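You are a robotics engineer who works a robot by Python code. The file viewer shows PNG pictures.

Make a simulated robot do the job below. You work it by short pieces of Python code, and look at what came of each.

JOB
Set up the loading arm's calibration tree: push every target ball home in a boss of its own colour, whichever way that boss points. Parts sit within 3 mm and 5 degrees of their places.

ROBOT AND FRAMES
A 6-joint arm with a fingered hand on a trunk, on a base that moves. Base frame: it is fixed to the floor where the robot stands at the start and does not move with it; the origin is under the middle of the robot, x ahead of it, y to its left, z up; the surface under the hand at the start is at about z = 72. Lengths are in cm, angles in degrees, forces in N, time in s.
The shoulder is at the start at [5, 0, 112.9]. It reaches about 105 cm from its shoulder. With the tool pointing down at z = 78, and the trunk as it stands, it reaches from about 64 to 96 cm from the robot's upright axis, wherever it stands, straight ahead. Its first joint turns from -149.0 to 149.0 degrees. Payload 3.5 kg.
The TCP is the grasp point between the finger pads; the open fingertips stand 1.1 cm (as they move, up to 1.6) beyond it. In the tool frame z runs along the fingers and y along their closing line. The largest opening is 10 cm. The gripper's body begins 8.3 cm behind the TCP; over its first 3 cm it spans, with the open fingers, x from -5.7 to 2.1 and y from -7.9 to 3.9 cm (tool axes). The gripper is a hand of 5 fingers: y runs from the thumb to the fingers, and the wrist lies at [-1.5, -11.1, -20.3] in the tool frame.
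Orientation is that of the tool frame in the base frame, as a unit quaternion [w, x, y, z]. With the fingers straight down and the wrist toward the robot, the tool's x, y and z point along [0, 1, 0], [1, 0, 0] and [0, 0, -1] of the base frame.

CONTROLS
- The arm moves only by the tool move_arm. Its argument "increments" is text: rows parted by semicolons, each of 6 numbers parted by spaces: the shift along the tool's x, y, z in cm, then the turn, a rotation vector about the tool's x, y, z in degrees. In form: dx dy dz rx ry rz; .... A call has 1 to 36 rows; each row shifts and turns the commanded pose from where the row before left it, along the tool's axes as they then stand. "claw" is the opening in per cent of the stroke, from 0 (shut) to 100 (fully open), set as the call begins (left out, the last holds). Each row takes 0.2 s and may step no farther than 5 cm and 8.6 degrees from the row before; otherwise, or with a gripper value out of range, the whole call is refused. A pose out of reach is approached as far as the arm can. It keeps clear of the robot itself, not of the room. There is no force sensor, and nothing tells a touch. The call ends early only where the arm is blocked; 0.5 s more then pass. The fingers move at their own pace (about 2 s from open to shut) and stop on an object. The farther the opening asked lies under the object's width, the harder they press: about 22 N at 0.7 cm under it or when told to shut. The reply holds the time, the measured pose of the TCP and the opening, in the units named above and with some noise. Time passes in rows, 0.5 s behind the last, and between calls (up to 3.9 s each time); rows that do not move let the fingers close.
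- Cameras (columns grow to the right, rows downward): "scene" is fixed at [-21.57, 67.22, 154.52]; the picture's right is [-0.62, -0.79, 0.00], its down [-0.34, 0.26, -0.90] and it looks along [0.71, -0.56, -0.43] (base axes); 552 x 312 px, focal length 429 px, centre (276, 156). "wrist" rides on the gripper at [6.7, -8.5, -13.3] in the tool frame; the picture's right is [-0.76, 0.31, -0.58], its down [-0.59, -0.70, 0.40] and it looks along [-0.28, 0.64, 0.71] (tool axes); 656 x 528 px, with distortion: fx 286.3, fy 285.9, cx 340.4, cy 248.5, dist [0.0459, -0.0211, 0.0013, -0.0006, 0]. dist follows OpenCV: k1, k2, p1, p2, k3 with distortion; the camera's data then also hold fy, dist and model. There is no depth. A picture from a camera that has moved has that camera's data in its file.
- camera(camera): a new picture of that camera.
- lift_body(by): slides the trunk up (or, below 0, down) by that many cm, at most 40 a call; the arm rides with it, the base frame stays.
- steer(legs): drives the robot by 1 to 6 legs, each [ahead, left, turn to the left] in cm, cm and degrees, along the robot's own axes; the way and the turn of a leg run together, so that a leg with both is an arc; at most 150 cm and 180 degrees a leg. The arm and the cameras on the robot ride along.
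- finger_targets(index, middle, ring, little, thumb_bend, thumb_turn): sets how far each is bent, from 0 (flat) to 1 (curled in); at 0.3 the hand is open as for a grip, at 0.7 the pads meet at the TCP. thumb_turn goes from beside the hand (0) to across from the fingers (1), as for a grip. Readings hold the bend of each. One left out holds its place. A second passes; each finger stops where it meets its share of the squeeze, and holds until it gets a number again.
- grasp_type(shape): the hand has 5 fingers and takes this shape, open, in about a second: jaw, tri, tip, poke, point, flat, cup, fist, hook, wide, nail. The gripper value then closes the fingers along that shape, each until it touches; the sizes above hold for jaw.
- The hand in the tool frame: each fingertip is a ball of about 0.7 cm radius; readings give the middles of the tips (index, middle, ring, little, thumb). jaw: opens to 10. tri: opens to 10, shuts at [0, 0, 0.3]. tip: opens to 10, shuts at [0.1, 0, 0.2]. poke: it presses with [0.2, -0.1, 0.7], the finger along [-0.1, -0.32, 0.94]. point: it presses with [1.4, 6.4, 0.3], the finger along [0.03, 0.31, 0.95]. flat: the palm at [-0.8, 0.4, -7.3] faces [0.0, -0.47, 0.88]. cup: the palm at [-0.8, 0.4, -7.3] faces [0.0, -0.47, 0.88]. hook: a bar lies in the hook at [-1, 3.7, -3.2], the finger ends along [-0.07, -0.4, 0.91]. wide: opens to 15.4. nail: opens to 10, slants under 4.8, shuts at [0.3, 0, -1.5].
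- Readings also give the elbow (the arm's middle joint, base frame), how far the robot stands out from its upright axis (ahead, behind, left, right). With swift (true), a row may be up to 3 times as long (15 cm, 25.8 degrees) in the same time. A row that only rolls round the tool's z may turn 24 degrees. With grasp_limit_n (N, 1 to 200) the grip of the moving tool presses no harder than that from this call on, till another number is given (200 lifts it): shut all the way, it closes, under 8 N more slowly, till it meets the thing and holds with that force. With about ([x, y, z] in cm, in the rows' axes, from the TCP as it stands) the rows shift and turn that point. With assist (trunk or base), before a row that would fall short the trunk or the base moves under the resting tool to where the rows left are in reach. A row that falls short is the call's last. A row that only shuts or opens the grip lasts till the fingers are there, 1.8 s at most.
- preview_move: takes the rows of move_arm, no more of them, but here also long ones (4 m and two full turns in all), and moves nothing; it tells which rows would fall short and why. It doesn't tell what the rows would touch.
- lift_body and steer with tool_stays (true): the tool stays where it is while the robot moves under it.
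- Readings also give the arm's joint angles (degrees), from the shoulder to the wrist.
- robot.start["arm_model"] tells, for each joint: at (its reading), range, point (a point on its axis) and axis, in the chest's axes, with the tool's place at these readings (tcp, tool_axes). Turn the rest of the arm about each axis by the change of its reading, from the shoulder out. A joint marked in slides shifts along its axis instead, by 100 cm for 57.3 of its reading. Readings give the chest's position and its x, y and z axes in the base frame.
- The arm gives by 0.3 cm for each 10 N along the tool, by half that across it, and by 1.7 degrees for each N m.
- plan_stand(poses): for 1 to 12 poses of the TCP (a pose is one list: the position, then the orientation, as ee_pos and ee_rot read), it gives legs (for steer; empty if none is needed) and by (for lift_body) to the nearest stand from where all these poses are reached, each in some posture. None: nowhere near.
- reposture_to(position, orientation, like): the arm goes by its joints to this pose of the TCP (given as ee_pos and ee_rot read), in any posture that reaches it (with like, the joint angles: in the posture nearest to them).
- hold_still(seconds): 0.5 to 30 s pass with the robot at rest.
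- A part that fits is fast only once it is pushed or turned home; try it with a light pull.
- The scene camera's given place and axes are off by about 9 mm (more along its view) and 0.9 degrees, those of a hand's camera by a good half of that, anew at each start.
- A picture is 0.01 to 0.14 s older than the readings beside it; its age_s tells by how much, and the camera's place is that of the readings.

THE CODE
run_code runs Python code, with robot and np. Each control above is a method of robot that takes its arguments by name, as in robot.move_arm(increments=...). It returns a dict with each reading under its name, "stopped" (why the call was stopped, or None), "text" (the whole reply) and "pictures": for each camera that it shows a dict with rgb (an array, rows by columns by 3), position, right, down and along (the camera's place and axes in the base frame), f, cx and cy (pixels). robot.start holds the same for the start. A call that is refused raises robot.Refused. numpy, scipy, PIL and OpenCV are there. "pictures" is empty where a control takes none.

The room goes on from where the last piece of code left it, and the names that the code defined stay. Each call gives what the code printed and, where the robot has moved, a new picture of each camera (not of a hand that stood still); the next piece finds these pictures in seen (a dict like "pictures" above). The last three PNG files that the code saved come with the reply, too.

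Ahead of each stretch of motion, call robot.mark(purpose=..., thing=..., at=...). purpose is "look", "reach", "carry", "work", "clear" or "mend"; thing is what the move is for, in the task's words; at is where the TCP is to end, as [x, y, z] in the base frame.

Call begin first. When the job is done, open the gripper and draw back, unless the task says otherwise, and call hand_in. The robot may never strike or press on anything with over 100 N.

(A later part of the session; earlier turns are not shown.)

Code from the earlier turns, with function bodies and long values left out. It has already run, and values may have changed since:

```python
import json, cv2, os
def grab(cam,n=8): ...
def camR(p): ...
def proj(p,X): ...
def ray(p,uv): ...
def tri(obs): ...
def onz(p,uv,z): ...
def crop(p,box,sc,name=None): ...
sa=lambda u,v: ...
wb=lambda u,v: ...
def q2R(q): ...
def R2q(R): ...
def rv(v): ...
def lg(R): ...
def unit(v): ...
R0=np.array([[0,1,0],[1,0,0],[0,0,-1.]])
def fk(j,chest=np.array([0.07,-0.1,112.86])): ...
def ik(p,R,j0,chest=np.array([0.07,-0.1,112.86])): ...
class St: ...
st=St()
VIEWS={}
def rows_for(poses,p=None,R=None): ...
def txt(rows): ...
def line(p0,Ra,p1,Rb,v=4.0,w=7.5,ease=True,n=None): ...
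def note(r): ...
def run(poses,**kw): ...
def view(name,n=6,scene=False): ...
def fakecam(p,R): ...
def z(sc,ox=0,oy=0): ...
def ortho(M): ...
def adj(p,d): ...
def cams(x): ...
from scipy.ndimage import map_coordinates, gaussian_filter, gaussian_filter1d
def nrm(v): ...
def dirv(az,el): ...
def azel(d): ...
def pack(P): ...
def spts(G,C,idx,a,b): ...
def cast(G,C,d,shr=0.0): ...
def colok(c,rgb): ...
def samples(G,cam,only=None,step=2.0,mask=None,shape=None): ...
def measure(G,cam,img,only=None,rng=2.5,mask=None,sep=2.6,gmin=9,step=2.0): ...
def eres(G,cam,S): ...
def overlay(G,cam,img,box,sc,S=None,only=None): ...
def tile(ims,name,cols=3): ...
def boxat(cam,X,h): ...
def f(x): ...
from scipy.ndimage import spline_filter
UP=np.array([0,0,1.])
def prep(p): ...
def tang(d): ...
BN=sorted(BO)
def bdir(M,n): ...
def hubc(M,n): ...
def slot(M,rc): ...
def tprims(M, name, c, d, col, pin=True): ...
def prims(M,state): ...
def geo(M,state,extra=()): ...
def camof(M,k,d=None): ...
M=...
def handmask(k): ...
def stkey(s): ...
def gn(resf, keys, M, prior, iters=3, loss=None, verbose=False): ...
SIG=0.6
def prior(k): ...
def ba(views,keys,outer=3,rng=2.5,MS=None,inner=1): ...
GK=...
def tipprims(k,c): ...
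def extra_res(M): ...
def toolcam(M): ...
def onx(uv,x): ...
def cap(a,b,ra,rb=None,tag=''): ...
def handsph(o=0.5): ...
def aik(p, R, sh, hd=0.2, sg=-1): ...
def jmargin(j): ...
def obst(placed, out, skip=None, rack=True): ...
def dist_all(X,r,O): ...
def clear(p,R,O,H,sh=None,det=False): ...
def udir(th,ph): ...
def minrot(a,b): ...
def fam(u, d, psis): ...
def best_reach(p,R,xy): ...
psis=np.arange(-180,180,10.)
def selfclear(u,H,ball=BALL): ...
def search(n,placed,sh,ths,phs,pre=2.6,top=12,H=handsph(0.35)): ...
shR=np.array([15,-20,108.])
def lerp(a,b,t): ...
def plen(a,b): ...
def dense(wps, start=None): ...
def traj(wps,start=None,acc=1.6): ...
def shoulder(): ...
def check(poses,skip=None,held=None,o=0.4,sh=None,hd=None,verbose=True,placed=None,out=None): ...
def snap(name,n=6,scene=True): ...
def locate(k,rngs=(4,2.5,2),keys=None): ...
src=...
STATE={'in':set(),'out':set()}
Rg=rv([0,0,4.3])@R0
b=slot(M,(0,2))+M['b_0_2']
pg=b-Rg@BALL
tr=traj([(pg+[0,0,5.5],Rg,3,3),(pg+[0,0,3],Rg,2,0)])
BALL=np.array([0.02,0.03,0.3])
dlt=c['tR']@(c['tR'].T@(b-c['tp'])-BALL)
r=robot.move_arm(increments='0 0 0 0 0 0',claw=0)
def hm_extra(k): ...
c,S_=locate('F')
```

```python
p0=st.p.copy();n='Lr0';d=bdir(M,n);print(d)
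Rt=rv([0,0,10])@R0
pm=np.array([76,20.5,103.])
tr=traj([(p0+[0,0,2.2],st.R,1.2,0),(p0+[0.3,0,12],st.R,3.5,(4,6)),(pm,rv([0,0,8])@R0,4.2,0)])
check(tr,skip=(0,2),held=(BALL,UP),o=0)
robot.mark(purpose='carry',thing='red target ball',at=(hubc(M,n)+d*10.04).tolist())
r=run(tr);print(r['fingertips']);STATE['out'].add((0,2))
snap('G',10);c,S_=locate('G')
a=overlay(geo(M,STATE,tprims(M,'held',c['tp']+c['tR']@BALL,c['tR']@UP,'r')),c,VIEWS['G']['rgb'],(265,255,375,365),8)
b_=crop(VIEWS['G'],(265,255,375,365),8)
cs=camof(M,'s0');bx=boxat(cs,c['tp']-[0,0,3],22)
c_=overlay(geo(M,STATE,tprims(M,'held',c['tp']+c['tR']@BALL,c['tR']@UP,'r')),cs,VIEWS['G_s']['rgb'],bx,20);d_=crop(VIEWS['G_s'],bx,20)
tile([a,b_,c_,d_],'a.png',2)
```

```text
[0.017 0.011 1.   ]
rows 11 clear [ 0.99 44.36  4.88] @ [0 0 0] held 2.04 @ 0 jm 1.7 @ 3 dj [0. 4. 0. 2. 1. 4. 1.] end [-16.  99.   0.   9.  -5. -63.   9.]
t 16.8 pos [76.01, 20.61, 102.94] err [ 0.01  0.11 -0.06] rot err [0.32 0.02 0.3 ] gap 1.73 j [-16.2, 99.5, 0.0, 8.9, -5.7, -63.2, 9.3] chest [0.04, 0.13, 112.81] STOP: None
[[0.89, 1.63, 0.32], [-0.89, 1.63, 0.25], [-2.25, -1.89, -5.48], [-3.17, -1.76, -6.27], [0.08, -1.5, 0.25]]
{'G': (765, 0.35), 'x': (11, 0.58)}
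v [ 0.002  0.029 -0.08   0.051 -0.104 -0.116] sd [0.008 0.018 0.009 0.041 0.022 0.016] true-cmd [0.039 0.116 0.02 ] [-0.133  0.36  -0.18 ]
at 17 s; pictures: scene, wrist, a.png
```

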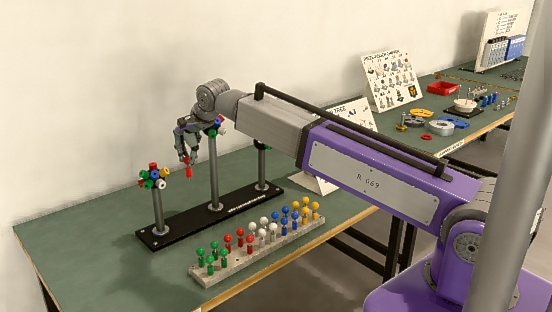

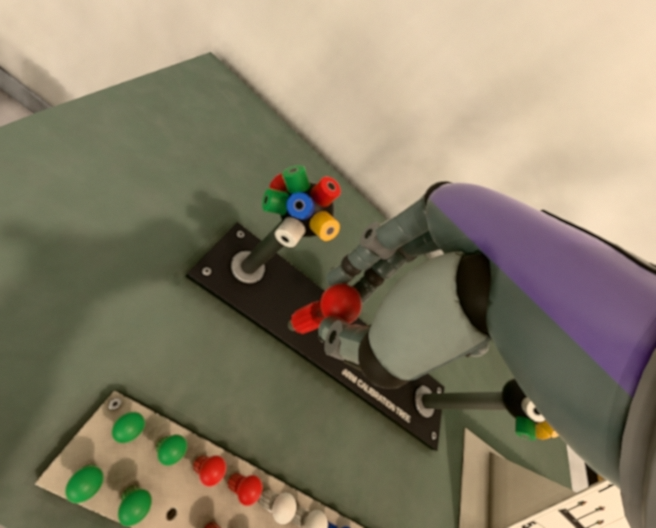

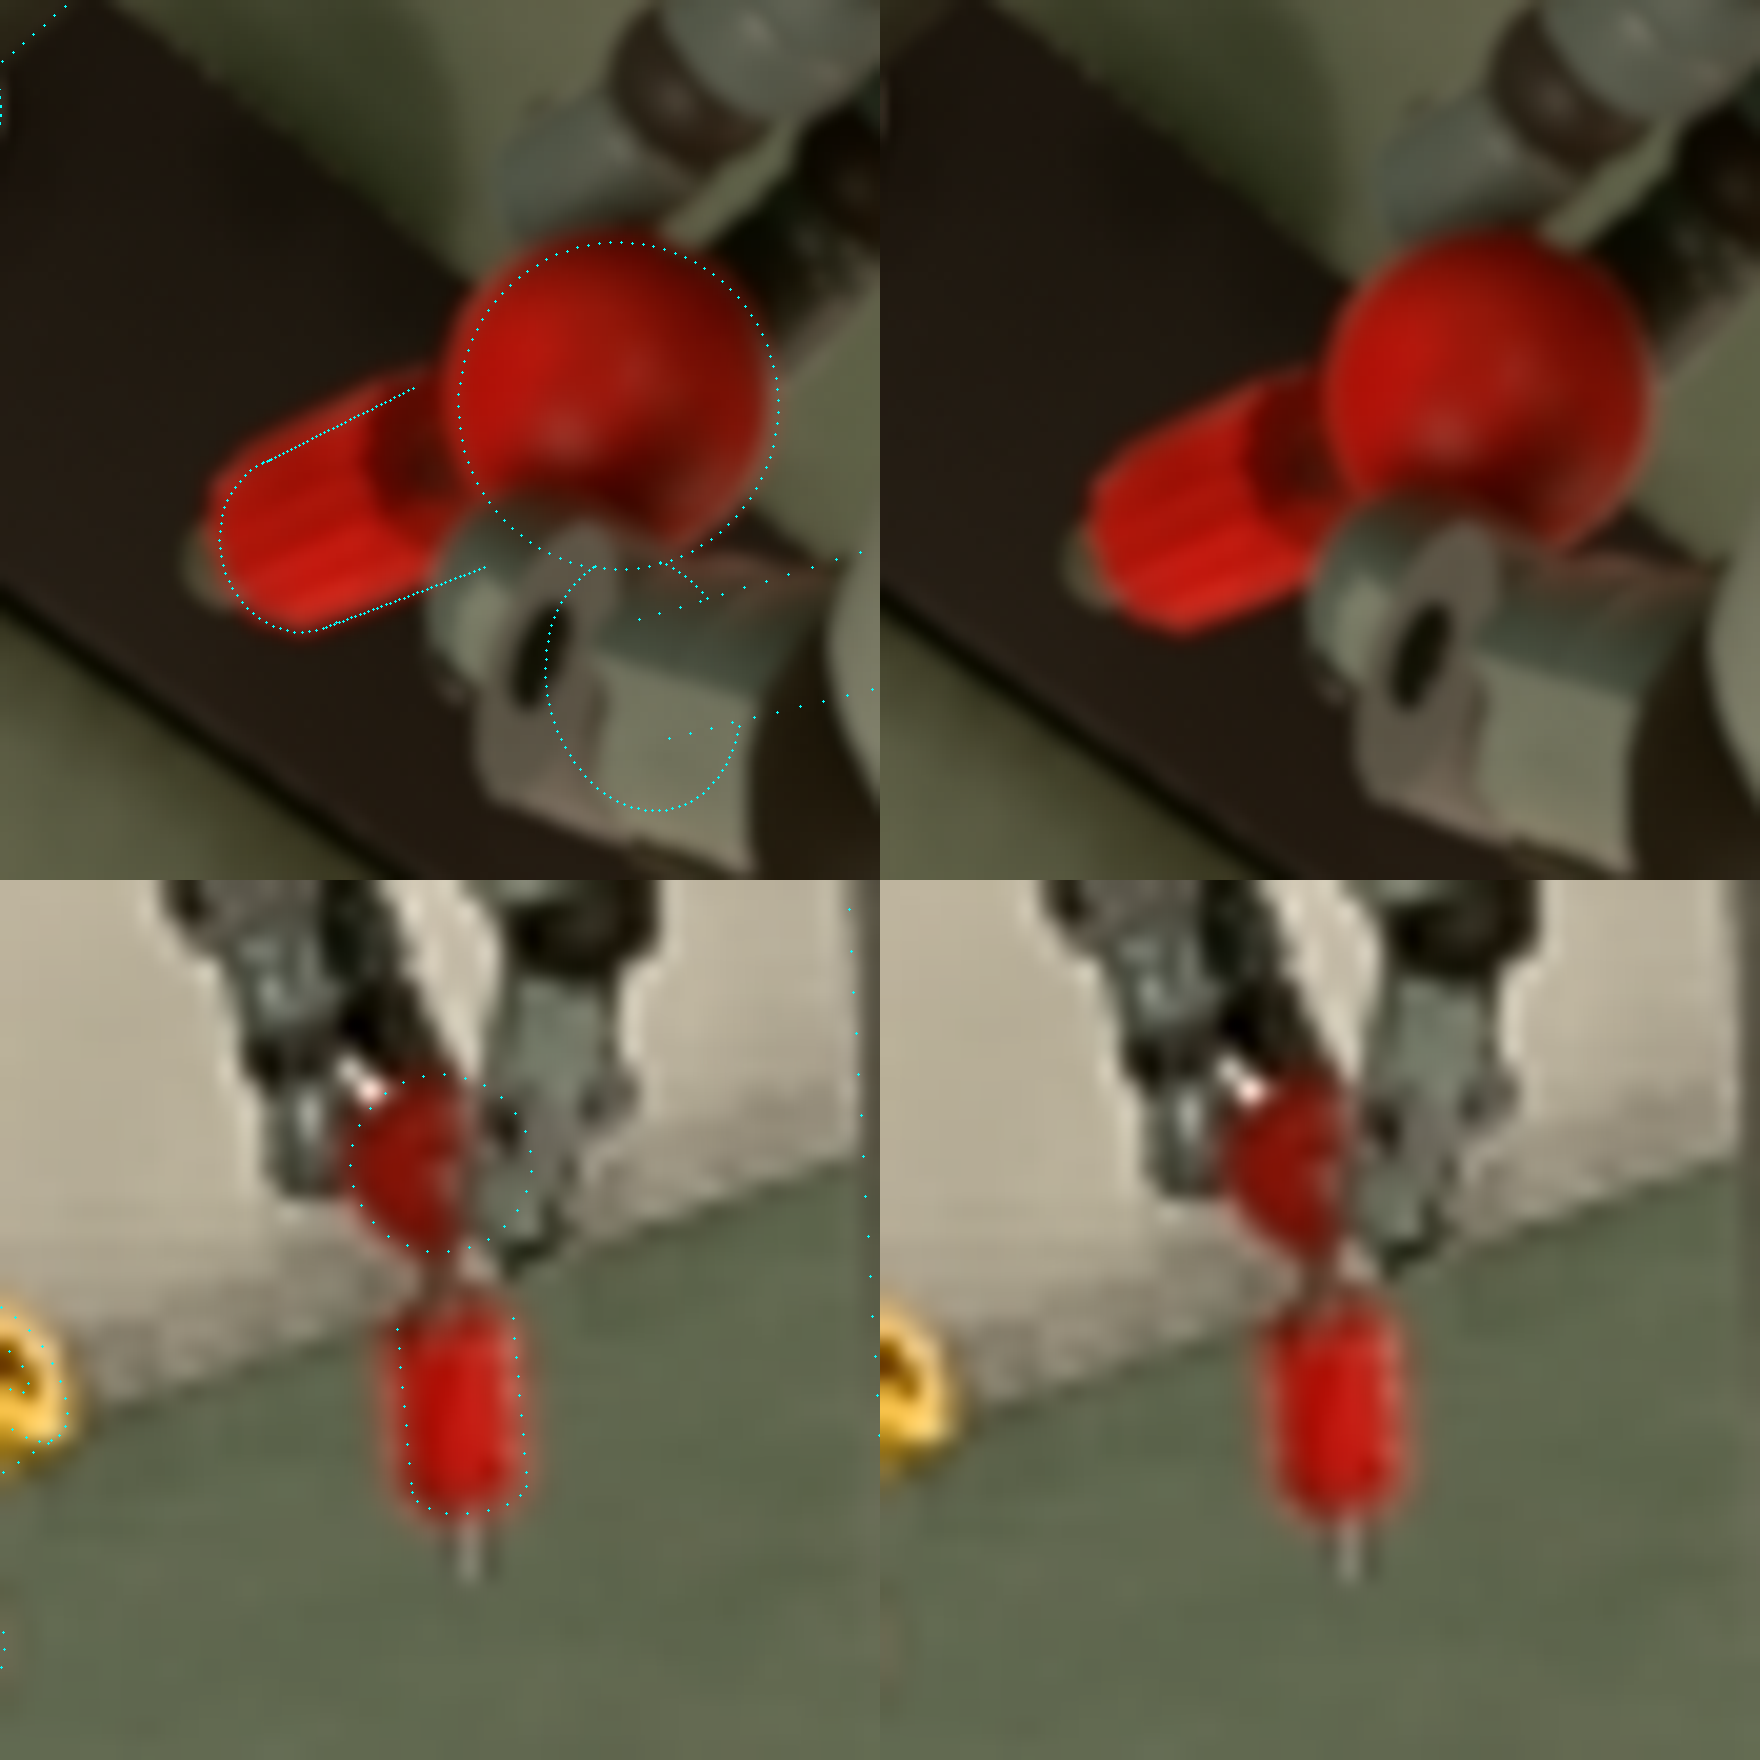

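```python
src=r'''
def heldvec(x,u0):
    e1,e2=tang(u0);t=np.radians(x[3:5]);return x[:3].copy(),unit(u0+t[0]*e1+t[1]*e2)
def fingerprims(tips,Rt=np.eye(3),pt=np.zeros(3)):
    P=[]
    for i,r,o in((0,.75,[0,0,.15]),(1,.75,[0,0,.15]),(4,.92,[0.02,0,.3]),(4,1.05,[0.1,-1.1,-1.0]),(0,.8,[0,.55,-1.1]),(1,.8,[0,.55,-1.1]),(4,1.1,[0,-1.7,-2.4])):
        P.append(('held.f',0,pt+Rt@(tips[i]+o),UP,0,r,None))
    return P
def fit_held(k,col,b0,u0,sb=(.15,.12,.05),su=4,show=False,x0=None):
    p=VIEWS[k];tc=toolcam(M);X={'h':np.r_[b0,0,0.] if x0 is None else x0.copy()};img=prep(p)
    def G(X): b,u=heldvec(X['h'],u0);return pack(tprims(M,'held',b,u,col)+fingerprims(p['tips']))
    mask=np.zeros((528,656),np.uint8);cv2.fillPoly(mask,[np.array([(656,260),(440,200),(392,288),(368,325),(350,350),(354,385),(375,408),(656,528)],np.int32)],1)
    for rng in(6,4,2.5,2):
        S=measure(G(X),tc,img,rng=rng,mask=mask>0,step=1.5)
        SD=gn(lambda X,key:{'a':eres(G(X),tc,S)*S['w']/(SIG*(2.5 if rng>3 else 1.5))},['h'],X,lambda k:(np.r_[b0,0,0],np.r_[sb,su,su]),2)
    b,u=heldvec(X['h'],u0);r=eres(G(X),tc,S);cnt=np.bincount(S['I'],minlength=3)
    print('held ball',b,'u',u,'tilt %.1f'%np.degrees(np.arccos(min(1,u@u0))),'sd',SD['h'],'n',cnt[:3],'res',[round(float(np.median(r[S['I']==i])),2) if cnt[i] else None for i in range(3)],'mad %.2f'%(1.48*np.median(np.abs(r))))
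    p['held']=(b,u,col);p['extra']=lambda c,b=b,u=u,col=col,t=p['tips']:tprims(M,'held',c['tp']+c['tR']@b,c['tR']@u,col)+fingerprims(t,c['tR'],c['tp'])
    p['heldS']=S
    return b,u
def show(k,name='a.png',S=None,focus=None):
    p=VIEWS[k];c=camof(M,k);ex=p['extra'](c) if 'extra' in p else [];G=geo(M,p['state'],ex);cs=camof(M,'s0')
    F=c['tp']+c['tR']@[0,0,4.5] if focus is None else focus
    if S is not None and 'heldS' in p: S={'m':np.r_[S['m'],p['heldS']['m']]}
    ims=[overlay(G,c,p['rgb'],boxat(c,F,70),5,S),crop(p,boxat(c,F,70),5)]
    if k+'_s' in VIEWS: ims+=[overlay(G,cs,VIEWS[k+'_s']['rgb'],boxat(cs,F,25),14),crop(VIEWS[k+'_s'],boxat(cs,F,25),14)]
    tile(ims,name,2)
'''
open('held.py','w').write(src);exec(src)
M['tg'][4]=6.45;M['tg'][5]=0.33
hb,hu=fit_held('F','r',np.array([0.067,0.071,0.327]),UP)
hb,hu=fit_held('G','r',np.array([0.067,0.15,0.327]),UP)
wk=['w0','A','B','C','D','E','G'];allv=['s0']+wk
VS=np.array([.06]*3+[.12]*3)
SD,MS=ba(allv,GK+['v'+k for k in wk],outer=2,rng=2)
for k in ['he','ext','sc','dim','tg','rack','hubL','hubM','hubR']+['v'+k for k in wk]: print(k,M[k],SD[k])
for k in wk:
    c=camof(M,k);print(k,c['tp']-VIEWS[k]['cp'],lg(c['tR']@VIEWS[k]['cR'].T))
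for n in BN: print(n,azel(bdir(M,n)).round(1),SD['d'+n].round(1),end='; ')
c,_=locate('F');bF=c['tR'].T@(slot(M,(0,2))+M['b_0_2']-c['tp']);print(bF)
hb,hu=fit_held('G','r',bF+[0,.08,0],UP)
show('G',S=MS['G'])
```

```text
held ball [0.122 0.089 0.315] u [-0.004 -0.007  1.   ] tilt 0.4 sd [0.03  0.037 0.045 0.444 0.361] n [66 35 19] res [-0.1, 0.09, -0.01] mad 0.47
held ball [0.164 0.05  0.293] u [ 0.008 -0.001  1.   ] tilt 0.5 sd [0.025 0.037 0.044 0.355 0.379] n [65 32 20] res [-0.14, -0.82, 0.09] mad 0.94
{'s0': (721, 0.25), 'w0': (429, 0.29), 'A': (776, 0.31), 'B': (762, 0.34), 'C': (592, 0.25), 'D': (1198, 0.3), 'E': (1101, 0.31), 'G': (763, 0.31), 'x': (11, 0.45)}
he [ 0.464 -0.231 -0.195 -0.364  0.182 -0.084] [0.079 0.087 0.098 0.083 0.063 0.063]
ext [0.187] [0.104]
sc [ 0.566 -0.401  0.164 -0.266  0.396 -0.819] [0.204 0.198 0.225 0.094 0.092 0.062]
dim [3.007 4.756 1.202 0.379 1.265 2.67 ] [0.007 0.01  0.003 0.004 0.003 0.005]
tg [1.209 2.302 4.978 0.784 6.45  0.33  0.3  ] [0.002 1.    0.015 0.003 0.    0.    0.   ]
rack [65.699  2.864 79.259  4.286  4.409  4.603] [0.102 0.075 0.099 0.084 0.023 0.006]
hubL [89.068 25.674 92.958] [0.101 0.074 0.099]
hubM [ 90.705   4.741 103.918] [0.101 0.073 0.097]
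hubR [ 92.242 -16.189  92.906] [0.11  0.076 0.099]
vw0 [-0.055  0.066  0.039 -0.05  -0.031 -0.007] [0.051 0.054 0.05  0.07  0.061 0.058]
vA [ 0.06  -0.096 -0.021  0.064 -0.094  0.019] [0.04  0.044 0.032 0.061 0.056 0.051]
vB [-0.014  0.01   0.047 -0.04   0.014  0.088] [0.03  0.039 0.036 0.06  0.056 0.053]
vC [-0.009  0.08  -0.006 -0.038  0.014  0.039] [0.03  0.037 0.031 0.066 0.055 0.049]
vD [ 0.055 -0.085  0.057  0.05   0.065  0.007] [0.03  0.033 0.032 0.059 0.051 0.049]
vE [-0.019 -0.013 -0.083 -0.023  0.073 -0.037] [0.03  0.033 0.034 0.06  0.053 0.05 ]
vG [ 0.004  0.036 -0.03   0.061 -0.076 -0.088] [0.031 0.038 0.033 0.063 0.054 0.05 ]
w0 [ 0.066 -0.055 -0.039] [-0.031 -0.05   0.007]
A [0.028 0.053 0.061] [ 0.097  0.143 -0.062]
B [0.12  0.178 0.101] [ 0.071  0.216 -0.338]
C [-0.025  0.081  0.1  ] [-0.266  0.169 -0.032]
D [ 0.015 -0.085  0.133] [ 0.065  0.212 -0.007]
E [-0.025  0.052  0.066] [-0.255  0.132 -0.129]
G [ 0.046  0.119 -0.03 ] [-0.106  0.373 -0.208]
Lb [16.  42.8] [0.2 0.2]; Lg0 [86.  37.4] [0.6 0.5]; Lg1 [52.3  0.4] [0.5 0.3]; Lr0 [167.7  89. ] [0.3 0.2]; Lr1 [102.9 -13.6] [1.1 0.6]; Lw [-4.2 -4.3] [0.2 0.2]; Ly [-49.8  35.6] [0.2 0.2]; Mb [-4.5 42.9] [0.2 0.2]; Mg [ 25.9 -14.6] [0.2 0.2]; Mr [-80.   35.5] [0.3 0.2]; Mw0 [51.3 89.8] [0.4 0.4]; Mw1 [-34.2 -14.8] [0.3 0.2]; My [73.3 35. ] [0.3 0.6]; Rb0 [-54.   89.5] [0.5 0.4]; Rb1 [-91.5   6.6] [3.5 1.9]; Rg [-4.8 -4.7] [0.3 0.4]; Rr [-96.   36.5] [0.9 0.5]; Rw [41.  35.6] [0.2 0.3]; Ry0 [-25.   42.5] [0.3 0.3]; Ry1 [-60.   -0.1] [0.5 0.5]; {'F': (943, 0.34), 'x': (11, 0.45)}
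v [ 0.056 -0.094 -0.043  0.135  0.052 -0.111] sd [0.003 0.005 0.007 0.028 0.023 0.013] true-cmd [-0.062  0.003  0.087] [-0.281  0.127 -0.139]
[ 0.079 -0.005  0.293]
held ball [ 0.163 -0.02   0.255] u [ 0.01  -0.003  1.   ] tilt 0.6 sd [0.025 0.037 0.044 0.359 0.383] n [64 34 19] res [-0.18, -0.81, 0.13] mad 0.95
at 17 s; pictures: a.png
```

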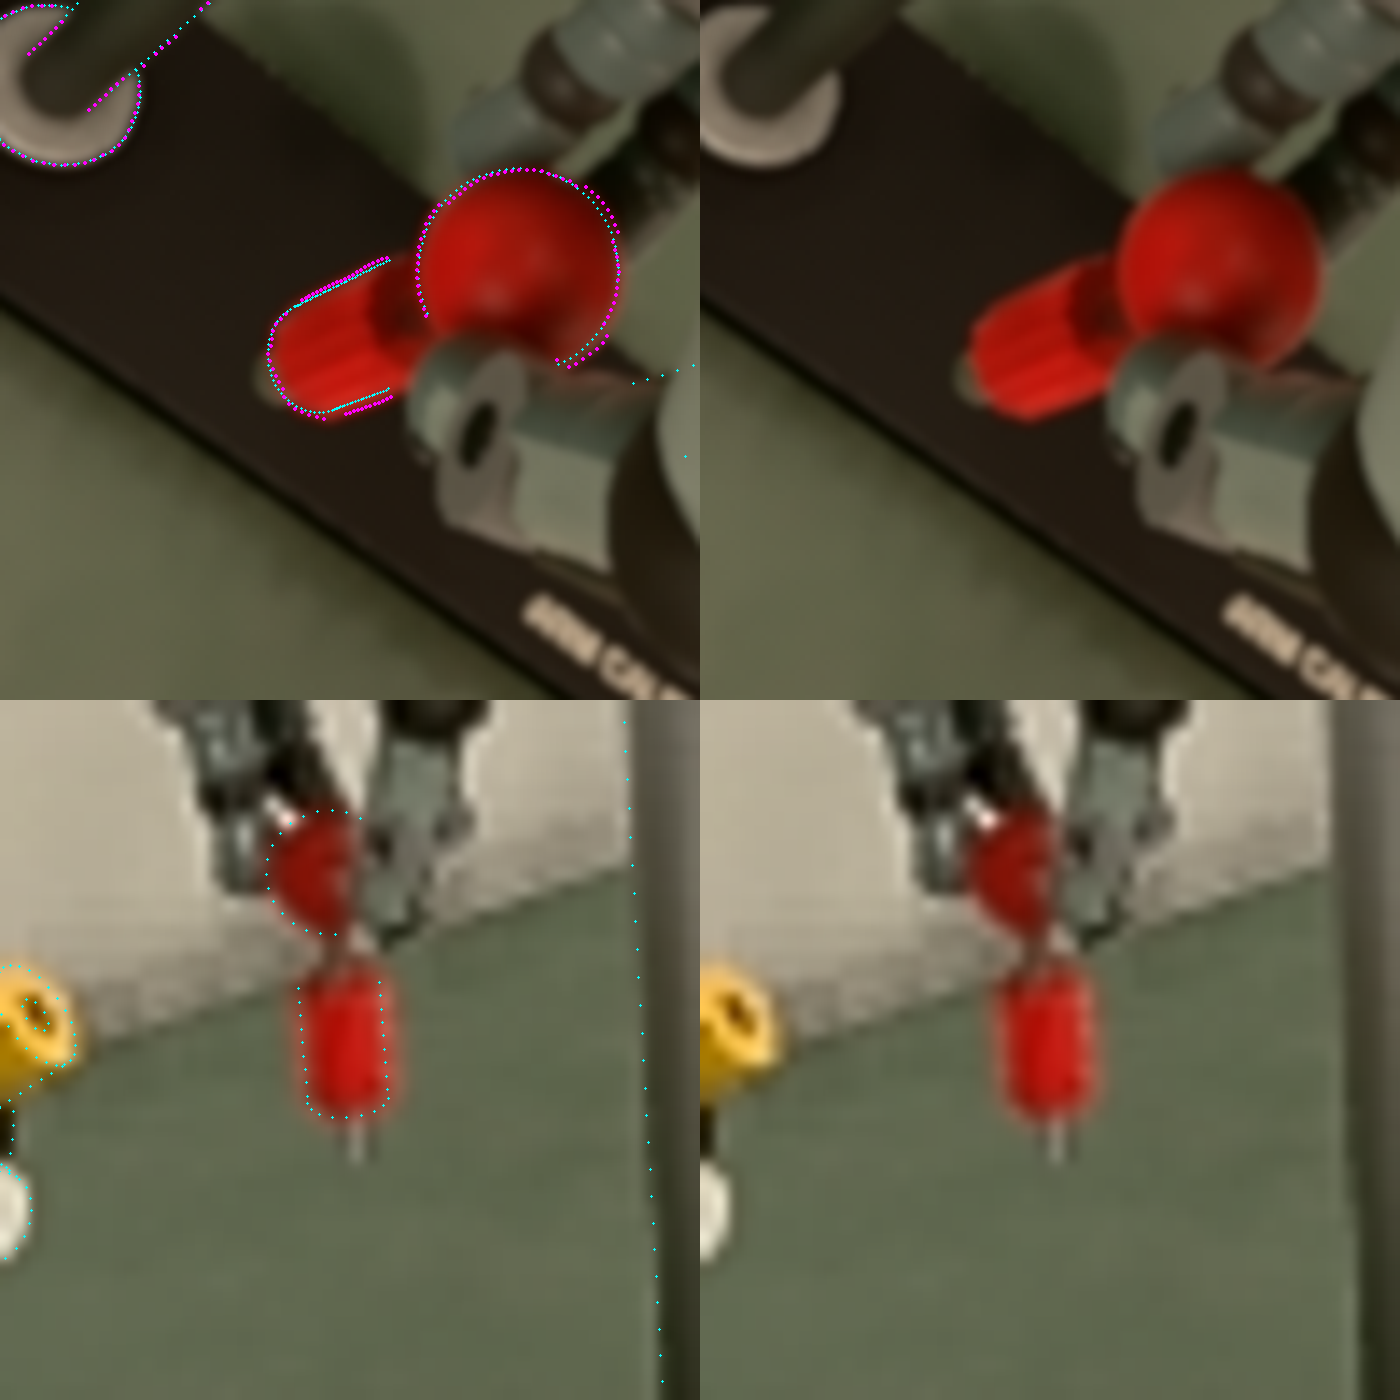

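```python
import copy
src=open('edge.py').read().replace("g=np.gradient(prof,0.25,axis=1);","lin=(np.maximum(prof,0)/255+0.055)**GAM;mid=lin[:,np.abs(ss)<3].mean(1,keepdims=True);g=np.gradient(lin,0.25,axis=1)*255/GAM*np.maximum(mid,0.25**GAM)**(1/GAM-1);")
open('edge.py','w').write(src);exec(src)
def prep(p):
    if p.get('gam')!=GAM:
        im=(np.clip(p['rgb'],0,255).astype(np.float32)/255+.055)**GAM
        p['img']=np.stack([spline_filter((gaussian_filter(im[...,c],0.5)**(1/GAM)-.055)*255,3) for c in range(3)],-1).astype(np.float32);p['gam']=GAM
    return p['img']
src=open('model.py').read();i=src.index('def prep');j=src.index('def tang');open('model.py','w').write(src[:i]+src[j:])
Mb=copy.deepcopy(M)
for GAM in(1.0,1.7,2.4):
    M=copy.deepcopy(Mb);print('GAM',GAM)
    SD,MS=ba(allv,GK+['v'+k for k in wk],outer=2,rng=2);print(M['dim'],M['tg'],M['he'])
    c,_=locate('F');bF=c['tR'].T@(slot(M,(0,2))+M['b_0_2']-c['tp']);print(bF)
    fit_held('F','r',bF,UP);fit_held('G','r',bF+[0,.08,0],UP)
```

```text
GAM 1.0
{'s0': (724, 0.25), 'w0': (430, 0.28), 'A': (775, 0.31), 'B': (763, 0.34), 'C': (590, 0.26), 'D': (1203, 0.3), 'E': (1098, 0.3), 'G': (761, 0.31), 'x': (11, 0.45)}
[3.007 4.756 1.202 0.378 1.265 2.67 ] [1.208 2.303 4.977 0.784 6.45  0.33  0.3  ] [ 0.463 -0.232 -0.195 -0.358  0.185 -0.085]
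{'F': (944, 0.33), 'x': (11, 0.45)}
v [ 0.055 -0.093 -0.043  0.136  0.053 -0.112] sd [0.003 0.005 0.007 0.028 0.023 0.013] true-cmd [-0.06   0.003  0.086] [-0.281  0.128 -0.138]
[ 0.079 -0.004  0.293]
held ball [0.12  0.021 0.278] u [-0.002 -0.009  1.   ] tilt 0.5 sd [0.03  0.037 0.045 0.446 0.364] n [65 35 19] res [-0.14, 0.08, -0.01] mad 0.49
held ball [ 0.163 -0.019  0.255] u [ 0.01  -0.004  1.   ] tilt 0.6 sd [0.025 0.037 0.044 0.357 0.383] n [64 32 20] res [-0.18, -0.83, 0.1] mad 0.94
GAM 1.7
{'s0': (705, 0.23), 'w0': (411, 0.21), 'A': (763, 0.2), 'B': (757, 0.25), 'C': (580, 0.18), 'D': (1175, 0.21), 'E': (1092, 0.23), 'G': (753, 0.21), 'x': (11, 0.46)}
[3.042 4.771 1.187 0.413 1.282 2.615] [1.226 2.303 4.983 0.813 6.45  0.33  0.3  ] [ 0.435 -0.208 -0.144 -0.321  0.207 -0.098]
{'F': (926, 0.25), 'x': (11, 0.46)}
v [ 0.048 -0.083 -0.027  0.123  0.056 -0.105] sd [0.003 0.005 0.007 0.028 0.022 0.013] true-cmd [-0.05  -0.004  0.07 ] [-0.277  0.115 -0.145]
[0.052 0.037 0.336]
held ball [0.091 0.056 0.334] u [-0.003 -0.007  1.   ] tilt 0.4 sd [0.03  0.038 0.046 0.468 0.383] n [58 31 21] res [-0.19, 0.3, 0.01] mad 0.39
held ball [0.1   0.033 0.318] u [0.    0.003 1.   ] tilt 0.2 sd [0.025 0.037 0.044 0.341 0.362] n [63 30 21] res [-0.03, -0.52, -0.0] mad 0.54
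GAM 2.4
{'s0': (703, 0.24), 'w0': (394, 0.23), 'A': (746, 0.17), 'B': (756, 0.21), 'C': (576, 0.16), 'D': (1148, 0.16), 'E': (1083, 0.15), 'G': (752, 0.18), 'x': (11, 0.45)}
[3.063 4.785 1.179 0.436 1.298 2.579] [1.237 2.303 4.983 0.833 6.45  0.33  0.3  ] [ 0.412 -0.195 -0.103 -0.264  0.24  -0.115]
{'F': (897, 0.17), 'x': (11, 0.45)}
v [ 0.041 -0.066 -0.017  0.133  0.048 -0.092] sd [0.003 0.005 0.007 0.028 0.022 0.013] true-cmd [-0.032 -0.01   0.061] [-0.286  0.124 -0.158]
[0.031 0.071 0.371]
held ball [0.058 0.091 0.378] u [-0.    -0.006  1.   ] tilt 0.3 sd [0.031 0.038 0.046 0.498 0.402] n [56 30 21] res [0.01, 0.35, -0.02] mad 0.24
held ball [0.044 0.087 0.378] u [-0.004  0.012  1.   ] tilt 0.7 sd [0.025 0.037 0.044 0.35  0.371] n [59 30 21] res [0.03, 0.01, 0.0] mad 0.22
at 17 s; pictures: none, as the robot has not moved
```

```python
GAM=2.4;SIG=0.4
SD,MS=ba(allv,GK+['v'+k for k in wk],outer=2,rng=2)
for k in ['he','sc','dim','tg','rack','hubL','hubM','hubR']: print(k,M[k],SD[k])
for n in BN: print(n,azel(bdir(M,n)).round(1),SD['d'+n].round(1),end='; ')
c,_=locate('F');bF=c['tR'].T@(slot(M,(0,2))+M['b_0_2']-c['tp']);print(bF)
hb,hu=fit_held('G','r',bF,UP)
def aim(n,b,u,Rn,so):
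    d=bdir(M,n);R=minrot(Rn@u,-d)@Rn
    return hubc(M,n)+d*(M['dim'][1]+M['l'+n][0]+M['tg'][2]+so)-R@b,R
def rel(n,k):
    c=camof(M,k);b,u,_=VIEWS[k]['held'];d=bdir(M,n);Hh=hubc(M,n)+d*(M['dim'][1]+M['l'+n][0]);out=[]
    for L in(M['tg'][4],0):
        v=c['tp']+c['tR']@(b+u*L)-Hh;ax=v@d;out.append((round(ax,2),(c['tR'].T@(v-ax*d)).round(2)))
    print('tip axial/lateral(tool)',out[0],' ball',out[1],'angle',np.degrees(np.arccos(-(c['tR']@u)@d)).round(1))
n='Lr0';p1,R1=aim(n,hb,hu,rv([0,0,12])@R0,3.0)
tr=traj([(p1+bdir(M,n)*3-[3,1,0],R1,4,4),(p1,R1,2,0)]);check(tr,held=(hb,hu),o=0)
r=run(tr);print(r['fingertips'])
snap('H',10);c,S_=locate('H');hb,hu=fit_held('H','r',hb,UP);c,S_=locate('H');rel(n,'H');show('H',S=S_)
```

```text
{'s0': (701, 0.23), 'w0': (397, 0.22), 'A': (748, 0.17), 'B': (756, 0.21), 'C': (572, 0.15), 'D': (1144, 0.16), 'E': (1081, 0.15), 'G': (750, 0.18), 'x': (11, 0.31)}
he [ 0.415 -0.186 -0.106 -0.294  0.223 -0.1  ] [0.077 0.086 0.096 0.074 0.059 0.06 ]
sc [ 0.429 -0.421 -0.163 -0.128  0.351 -0.762] [0.174 0.172 0.183 0.072 0.077 0.049]
dim [3.063 4.784 1.18  0.435 1.298 2.58 ] [0.006 0.008 0.002 0.003 0.002 0.004]
tg [1.237 2.304 4.982 0.834 6.45  0.33  0.3  ] [0.002 1.    0.012 0.003 0.    0.    0.   ]
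rack [65.809  2.831 79.149  4.311  4.402  4.6  ] [0.099 0.074 0.098 0.08  0.023 0.006]
hubL [89.181 25.658 92.885] [0.099 0.073 0.096]
hubM [ 90.782   4.702 103.894] [0.099 0.072 0.095]
hubR [ 92.35  -16.192  92.865] [0.106 0.075 0.096]
Lb [15.3 42.7] [0.1 0.1]; Lg0 [85.8 38.4] [0.4 0.3]; Lg1 [51.   0.3] [0.4 0.3]; Lr0 [-178.    89.3] [0.2 0.2]; Lr1 [101.6 -12. ] [0.8 0.4]; Lw [-4.4 -3.9] [0.2 0.1]; Ly [-49.6  35.6] [0.1 0.1]; Mb [-4.6 42.9] [0.2 0.2]; Mg [ 25.8 -14.6] [0.2 0.2]; Mr [-79.7  35.3] [0.2 0.2]; Mw0 [-52.8  90. ] [0.3 0.3]; Mw1 [-34.2 -14.5] [0.2 0.2]; My [71.8 35.2] [0.2 0.5]; Rb0 [-143.6   89.5] [0.4 0.3]; Rb1 [-93.    4.7] [3.6 1.1]; Rg [-4.6 -4.7] [0.3 0.3]; Rr [-95.8  37.5] [0.7 0.3]; Rw [40. 36.] [0.2 0.2]; Ry0 [-24.9  42.5] [0.2 0.2]; Ry1 [-59.5   0.7] [0.3 0.3]; {'F': (921, 0.17), 'x': (11, 0.31)}
v [ 0.048 -0.075 -0.02   0.133  0.048 -0.099] sd [0.002 0.003 0.005 0.02  0.016 0.009] true-cmd [-0.042 -0.004  0.063] [-0.286  0.124 -0.151]
[0.032 0.071 0.378]
held ball [0.048 0.081 0.38 ] u [-0.004  0.013  1.   ] tilt 0.8 sd [0.022 0.032 0.041 0.25  0.263] n [59 30 21] res [0.06, 0.03, 0.01] mad 0.21
rows 7 clear [ 6.75 49.69 27.93] @ [6 0 0] held 0.64 @ 6 jm 7.9 @ 6 dj [0. 1. 0. 2. 1. 1. 1.] end [-16. 100.   0.  17.  -2. -65.   5.]
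t 18.6 pos [89.34, 25.48, 105.9] err [ 0.065 -0.108 -0.139] rot err [0.02 0.09 0.14] gap 1.71 j [-16.2, 100.1, 0.0, 17.5, -2.2, -64.4, 4.8] chest [0.08, 0.14, 112.81] STOP: None
[[0.89, 1.63, 0.32], [-0.89, 1.63, 0.25], [-2.25, -1.89, -5.48], [-3.17, -1.76, -6.27], [0.16, -1.48, 0.13]]
{'H': (658, 0.35), 'x': (11, 0.31)}
v [ 0.158  0.131 -0.064  0.006  0.148 -0.106] sd [0.005 0.005 0.006 0.016 0.02  0.014] true-cmd [ 0.162  0.073 -0.077] [ 0.225  0.076 -0.041]
held ball [0.082 0.151 0.4  ] u [-0.006  0.003  1.   ] tilt 0.4 sd [0.023 0.032 0.041 0.316 0.287] n [56 30 20] res [0.11, -0.0, 0.05] mad 0.27
{'H': (657, 0.35), 'x': (11, 0.31)}
v [ 0.159  0.134 -0.062  0.018  0.145 -0.113] sd [0.005 0.005 0.006 0.015 0.02  0.014] true-cmd [ 0.165  0.074 -0.079] [ 0.22   0.088 -0.034]
tip axial/lateral(tool) (np.float64(1.43), array([ 0.09,  0.18, -0.  ]))  ball (np.float64(7.88), array([ 0.07,  0.25, -0.  ])) angle 0.6
at 19 s; pictures: scene, wrist, a.png
```

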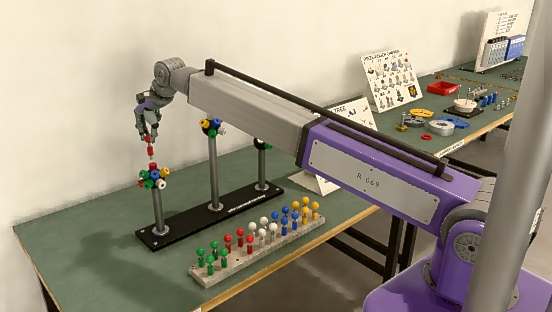

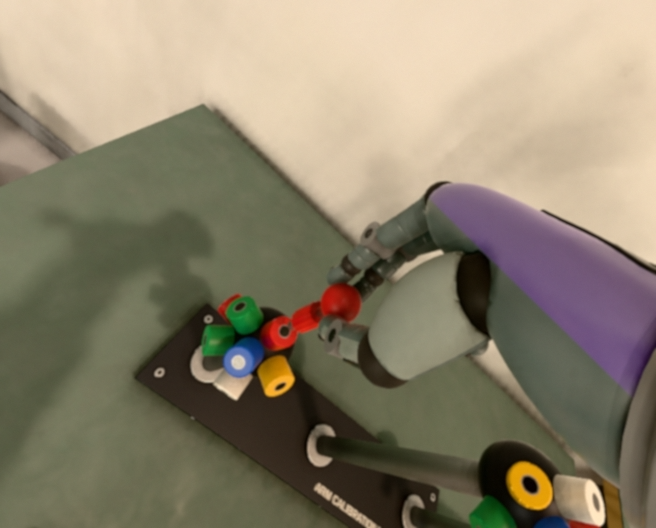

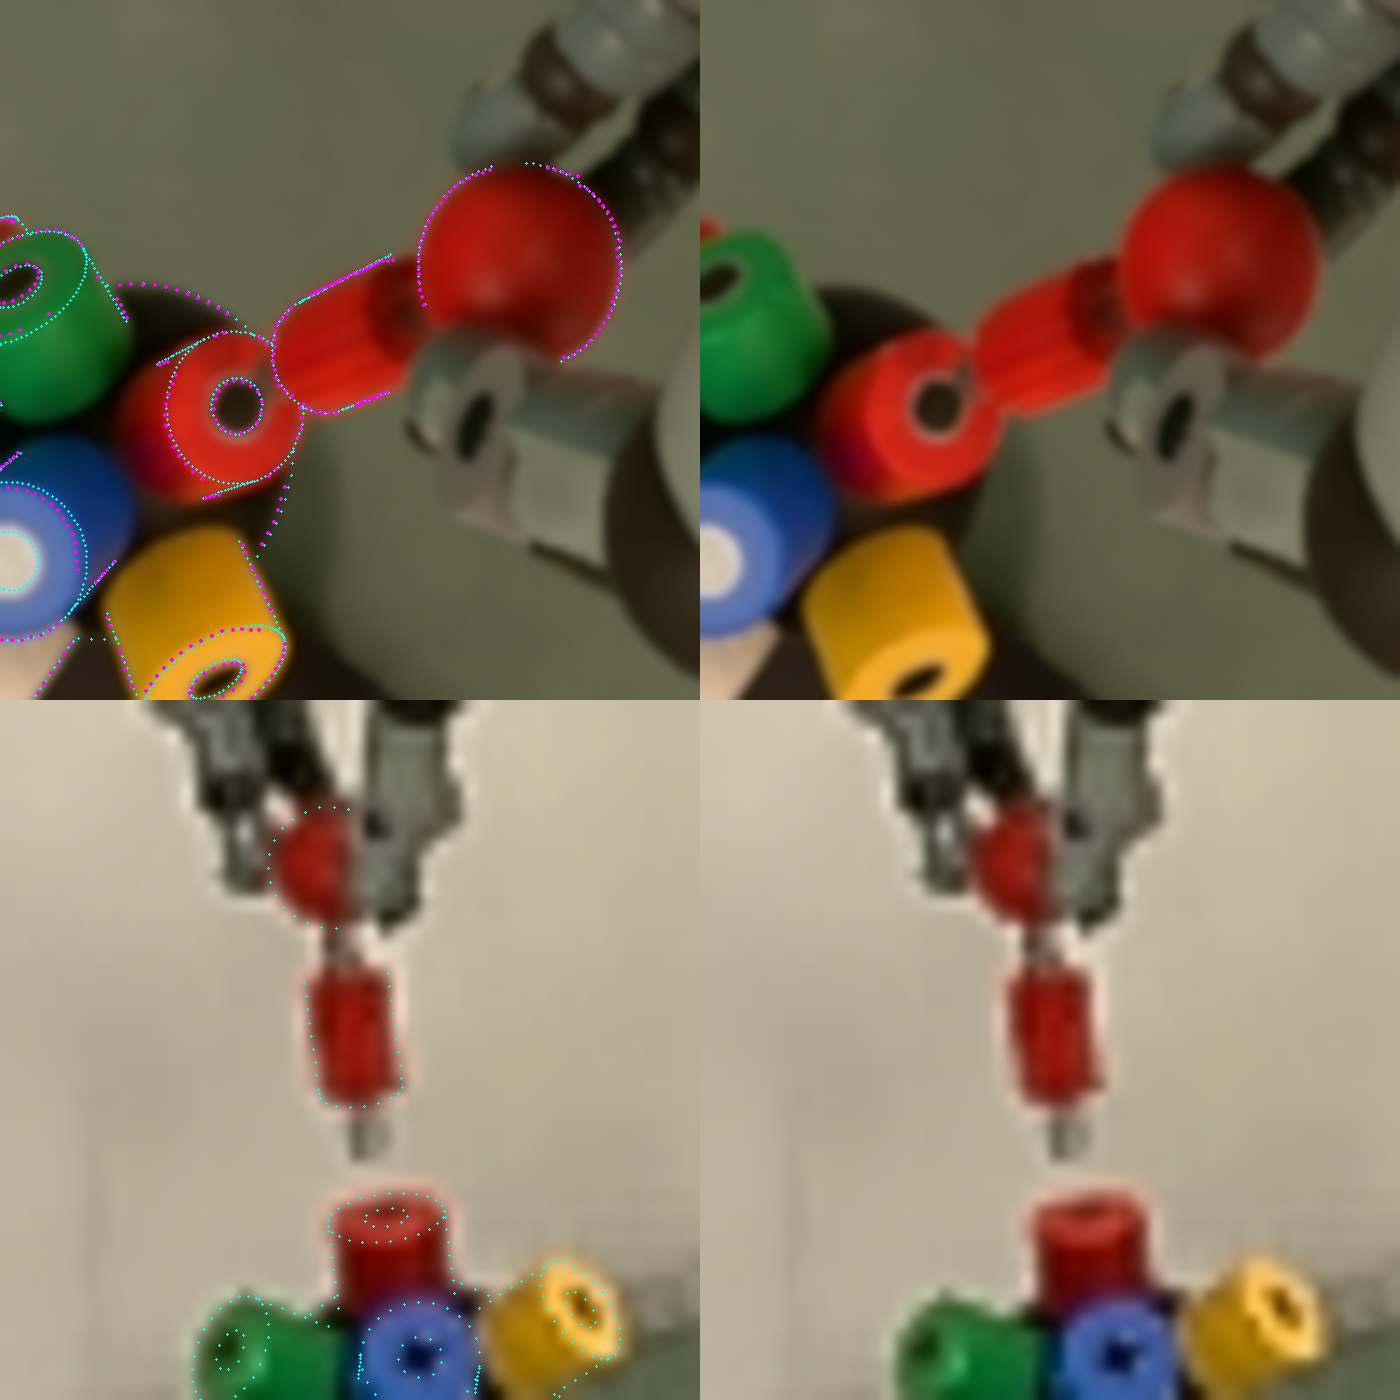

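```python
wk.append('H');allv=['s0']+wk
VS=np.array([.08]*3+[.12]*3)
M['tg'][5]=0.38
SD,MS=ba(allv,GK+['v'+k for k in wk],outer=3,rng=2.5)
for k in ['he','sc','dim','tg','rack','hubL','hubM','hubR']+['v'+k for k in wk]: print(k,M[k],SD[k])
for n_ in BN: print(n_,azel(bdir(M,n_)).round(1),SD['d'+n_].round(1),end='; ')
c,_=locate('F');bF=c['tR'].T@(slot(M,(0,2))+M['b_0_2']-c['tp']);print(bF)
hb,hu=fit_held('H','r',bF+[0.04,.08,0],UP);rel(n,'H')
c=camof(M,'H');overlay(geo(M,STATE,VIEWS['H']['extra'](c)),c,VIEWS['H']['rgb'],(170,270,370,420),8,MS['H']).save('a.png')
overlay(geo(M,STATE,VIEWS['H']['extra'](c)),c,VIEWS['H']['rgb'],(290,400,640,528),5,MS['H']).save('b.png')
```

```text
{'s0': (708, 0.25), 'w0': (391, 0.23), 'A': (747, 0.17), 'B': (746, 0.2), 'C': (575, 0.15), 'D': (1146, 0.16), 'E': (1082, 0.15), 'G': (743, 0.18), 'H': (663, 0.25), 'x': (11, 0.26)}
he [ 0.408 -0.181 -0.158 -0.314  0.204 -0.086] [0.083 0.1   0.111 0.073 0.06  0.061]
sc [ 0.53  -0.481 -0.121 -0.15   0.373 -0.759] [0.19  0.181 0.194 0.072 0.08  0.051]
dim [3.058 4.783 1.181 0.436 1.296 2.573] [0.005 0.008 0.002 0.003 0.003 0.004]
tg [1.236 2.306 4.978 0.833 6.45  0.38  0.3  ] [0.002 1.    0.012 0.003 0.    0.    0.   ]
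rack [65.777  2.812 79.218  4.279  4.397  4.596] [0.115 0.08  0.112 0.084 0.023 0.006]
hubL [89.141 25.604 92.934] [0.116 0.078 0.11 ]
hubM [ 90.737   4.672 103.934] [0.117 0.078 0.108]
hubR [ 92.291 -16.208  92.909] [0.124 0.083 0.11 ]
vw0 [-0.018  0.061  0.05  -0.021 -0.013  0.017] [0.063 0.068 0.057 0.062 0.056 0.052]
vA [ 0.084 -0.094 -0.034  0.116 -0.149  0.052] [0.047 0.052 0.036 0.053 0.05  0.046]
vB [-0.086 -0.008  0.056 -0.034  0.081  0.032] [0.032 0.046 0.041 0.051 0.05  0.047]
vC [-0.036  0.075  0.01  -0.002 -0.046  0.049] [0.033 0.043 0.036 0.056 0.049 0.045]
vD [ 0.03  -0.085  0.065  0.036  0.017  0.037] [0.035 0.037 0.037 0.052 0.047 0.045]
vE [-0.049 -0.022 -0.066 -0.064  0.044 -0.014] [0.035 0.038 0.039 0.053 0.047 0.045]
vG [-0.021 -0.004 -0.026  0.003 -0.117 -0.055] [0.034 0.038 0.035 0.054 0.047 0.045]
vH [ 0.116  0.083 -0.063 -0.017  0.151 -0.096] [0.042 0.045 0.039 0.051 0.049 0.048]
Lb [15.2 42.6] [0.1 0.1]; Lg0 [86.5 38. ] [0.2 0.2]; Lg1 [51.   0.3] [0.3 0.2]; Lr0 [-166.    89.6] [0.1 0.1]; Lr1 [101.  -12.1] [0.5 0.3]; Lw [-4.3 -3.9] [0.1 0.1]; Ly [-49.5  35.6] [0.1 0.1]; Mb [-4.6 42.9] [0.2 0.2]; Mg [ 25.8 -14.6] [0.2 0.1]; Mr [-79.6  35.3] [0.2 0.2]; Mw0 [165.6  89.7] [0.2 0.1]; Mw1 [-34.2 -14.5] [0.2 0.2]; My [70.9 35.6] [0.1 0.1]; Rb0 [-150.3   89.4] [0.4 0.3]; Rb1 [-91.9   5.9] [3.4 1.1]; Rg [-4.6 -4.5] [0.3 0.3]; Rr [-95.6  37.6] [0.7 0.3]; Rw [40. 36.] [0.2 0.2]; Ry0 [-24.9  42.5] [0.2 0.2]; Ry1 [-59.5   0.7] [0.3 0.3]; {'F': (917, 0.17), 'x': (11, 0.26)}
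v [ 0.022 -0.089 -0.028  0.126  0.026 -0.079] sd [0.002 0.003 0.005 0.02  0.016 0.009] true-cmd [-0.054 -0.03   0.072] [-0.307  0.116 -0.171]
[0.033 0.061 0.318]
held ball [0.082 0.144 0.344] u [-0.006  0.002  1.   ] tilt 0.4 sd [0.023 0.032 0.041 0.316 0.286] n [58 29 20] res [0.11, -0.01, 0.05] mad 0.26
tip axial/lateral(tool) (np.float64(1.44), array([ 0.09,  0.2 , -0.  ]))  ball (np.float64(7.89), array([ 0.08,  0.3 , -0.  ])) angle 0.9
at 19 s; pictures: a.png, b.png
```

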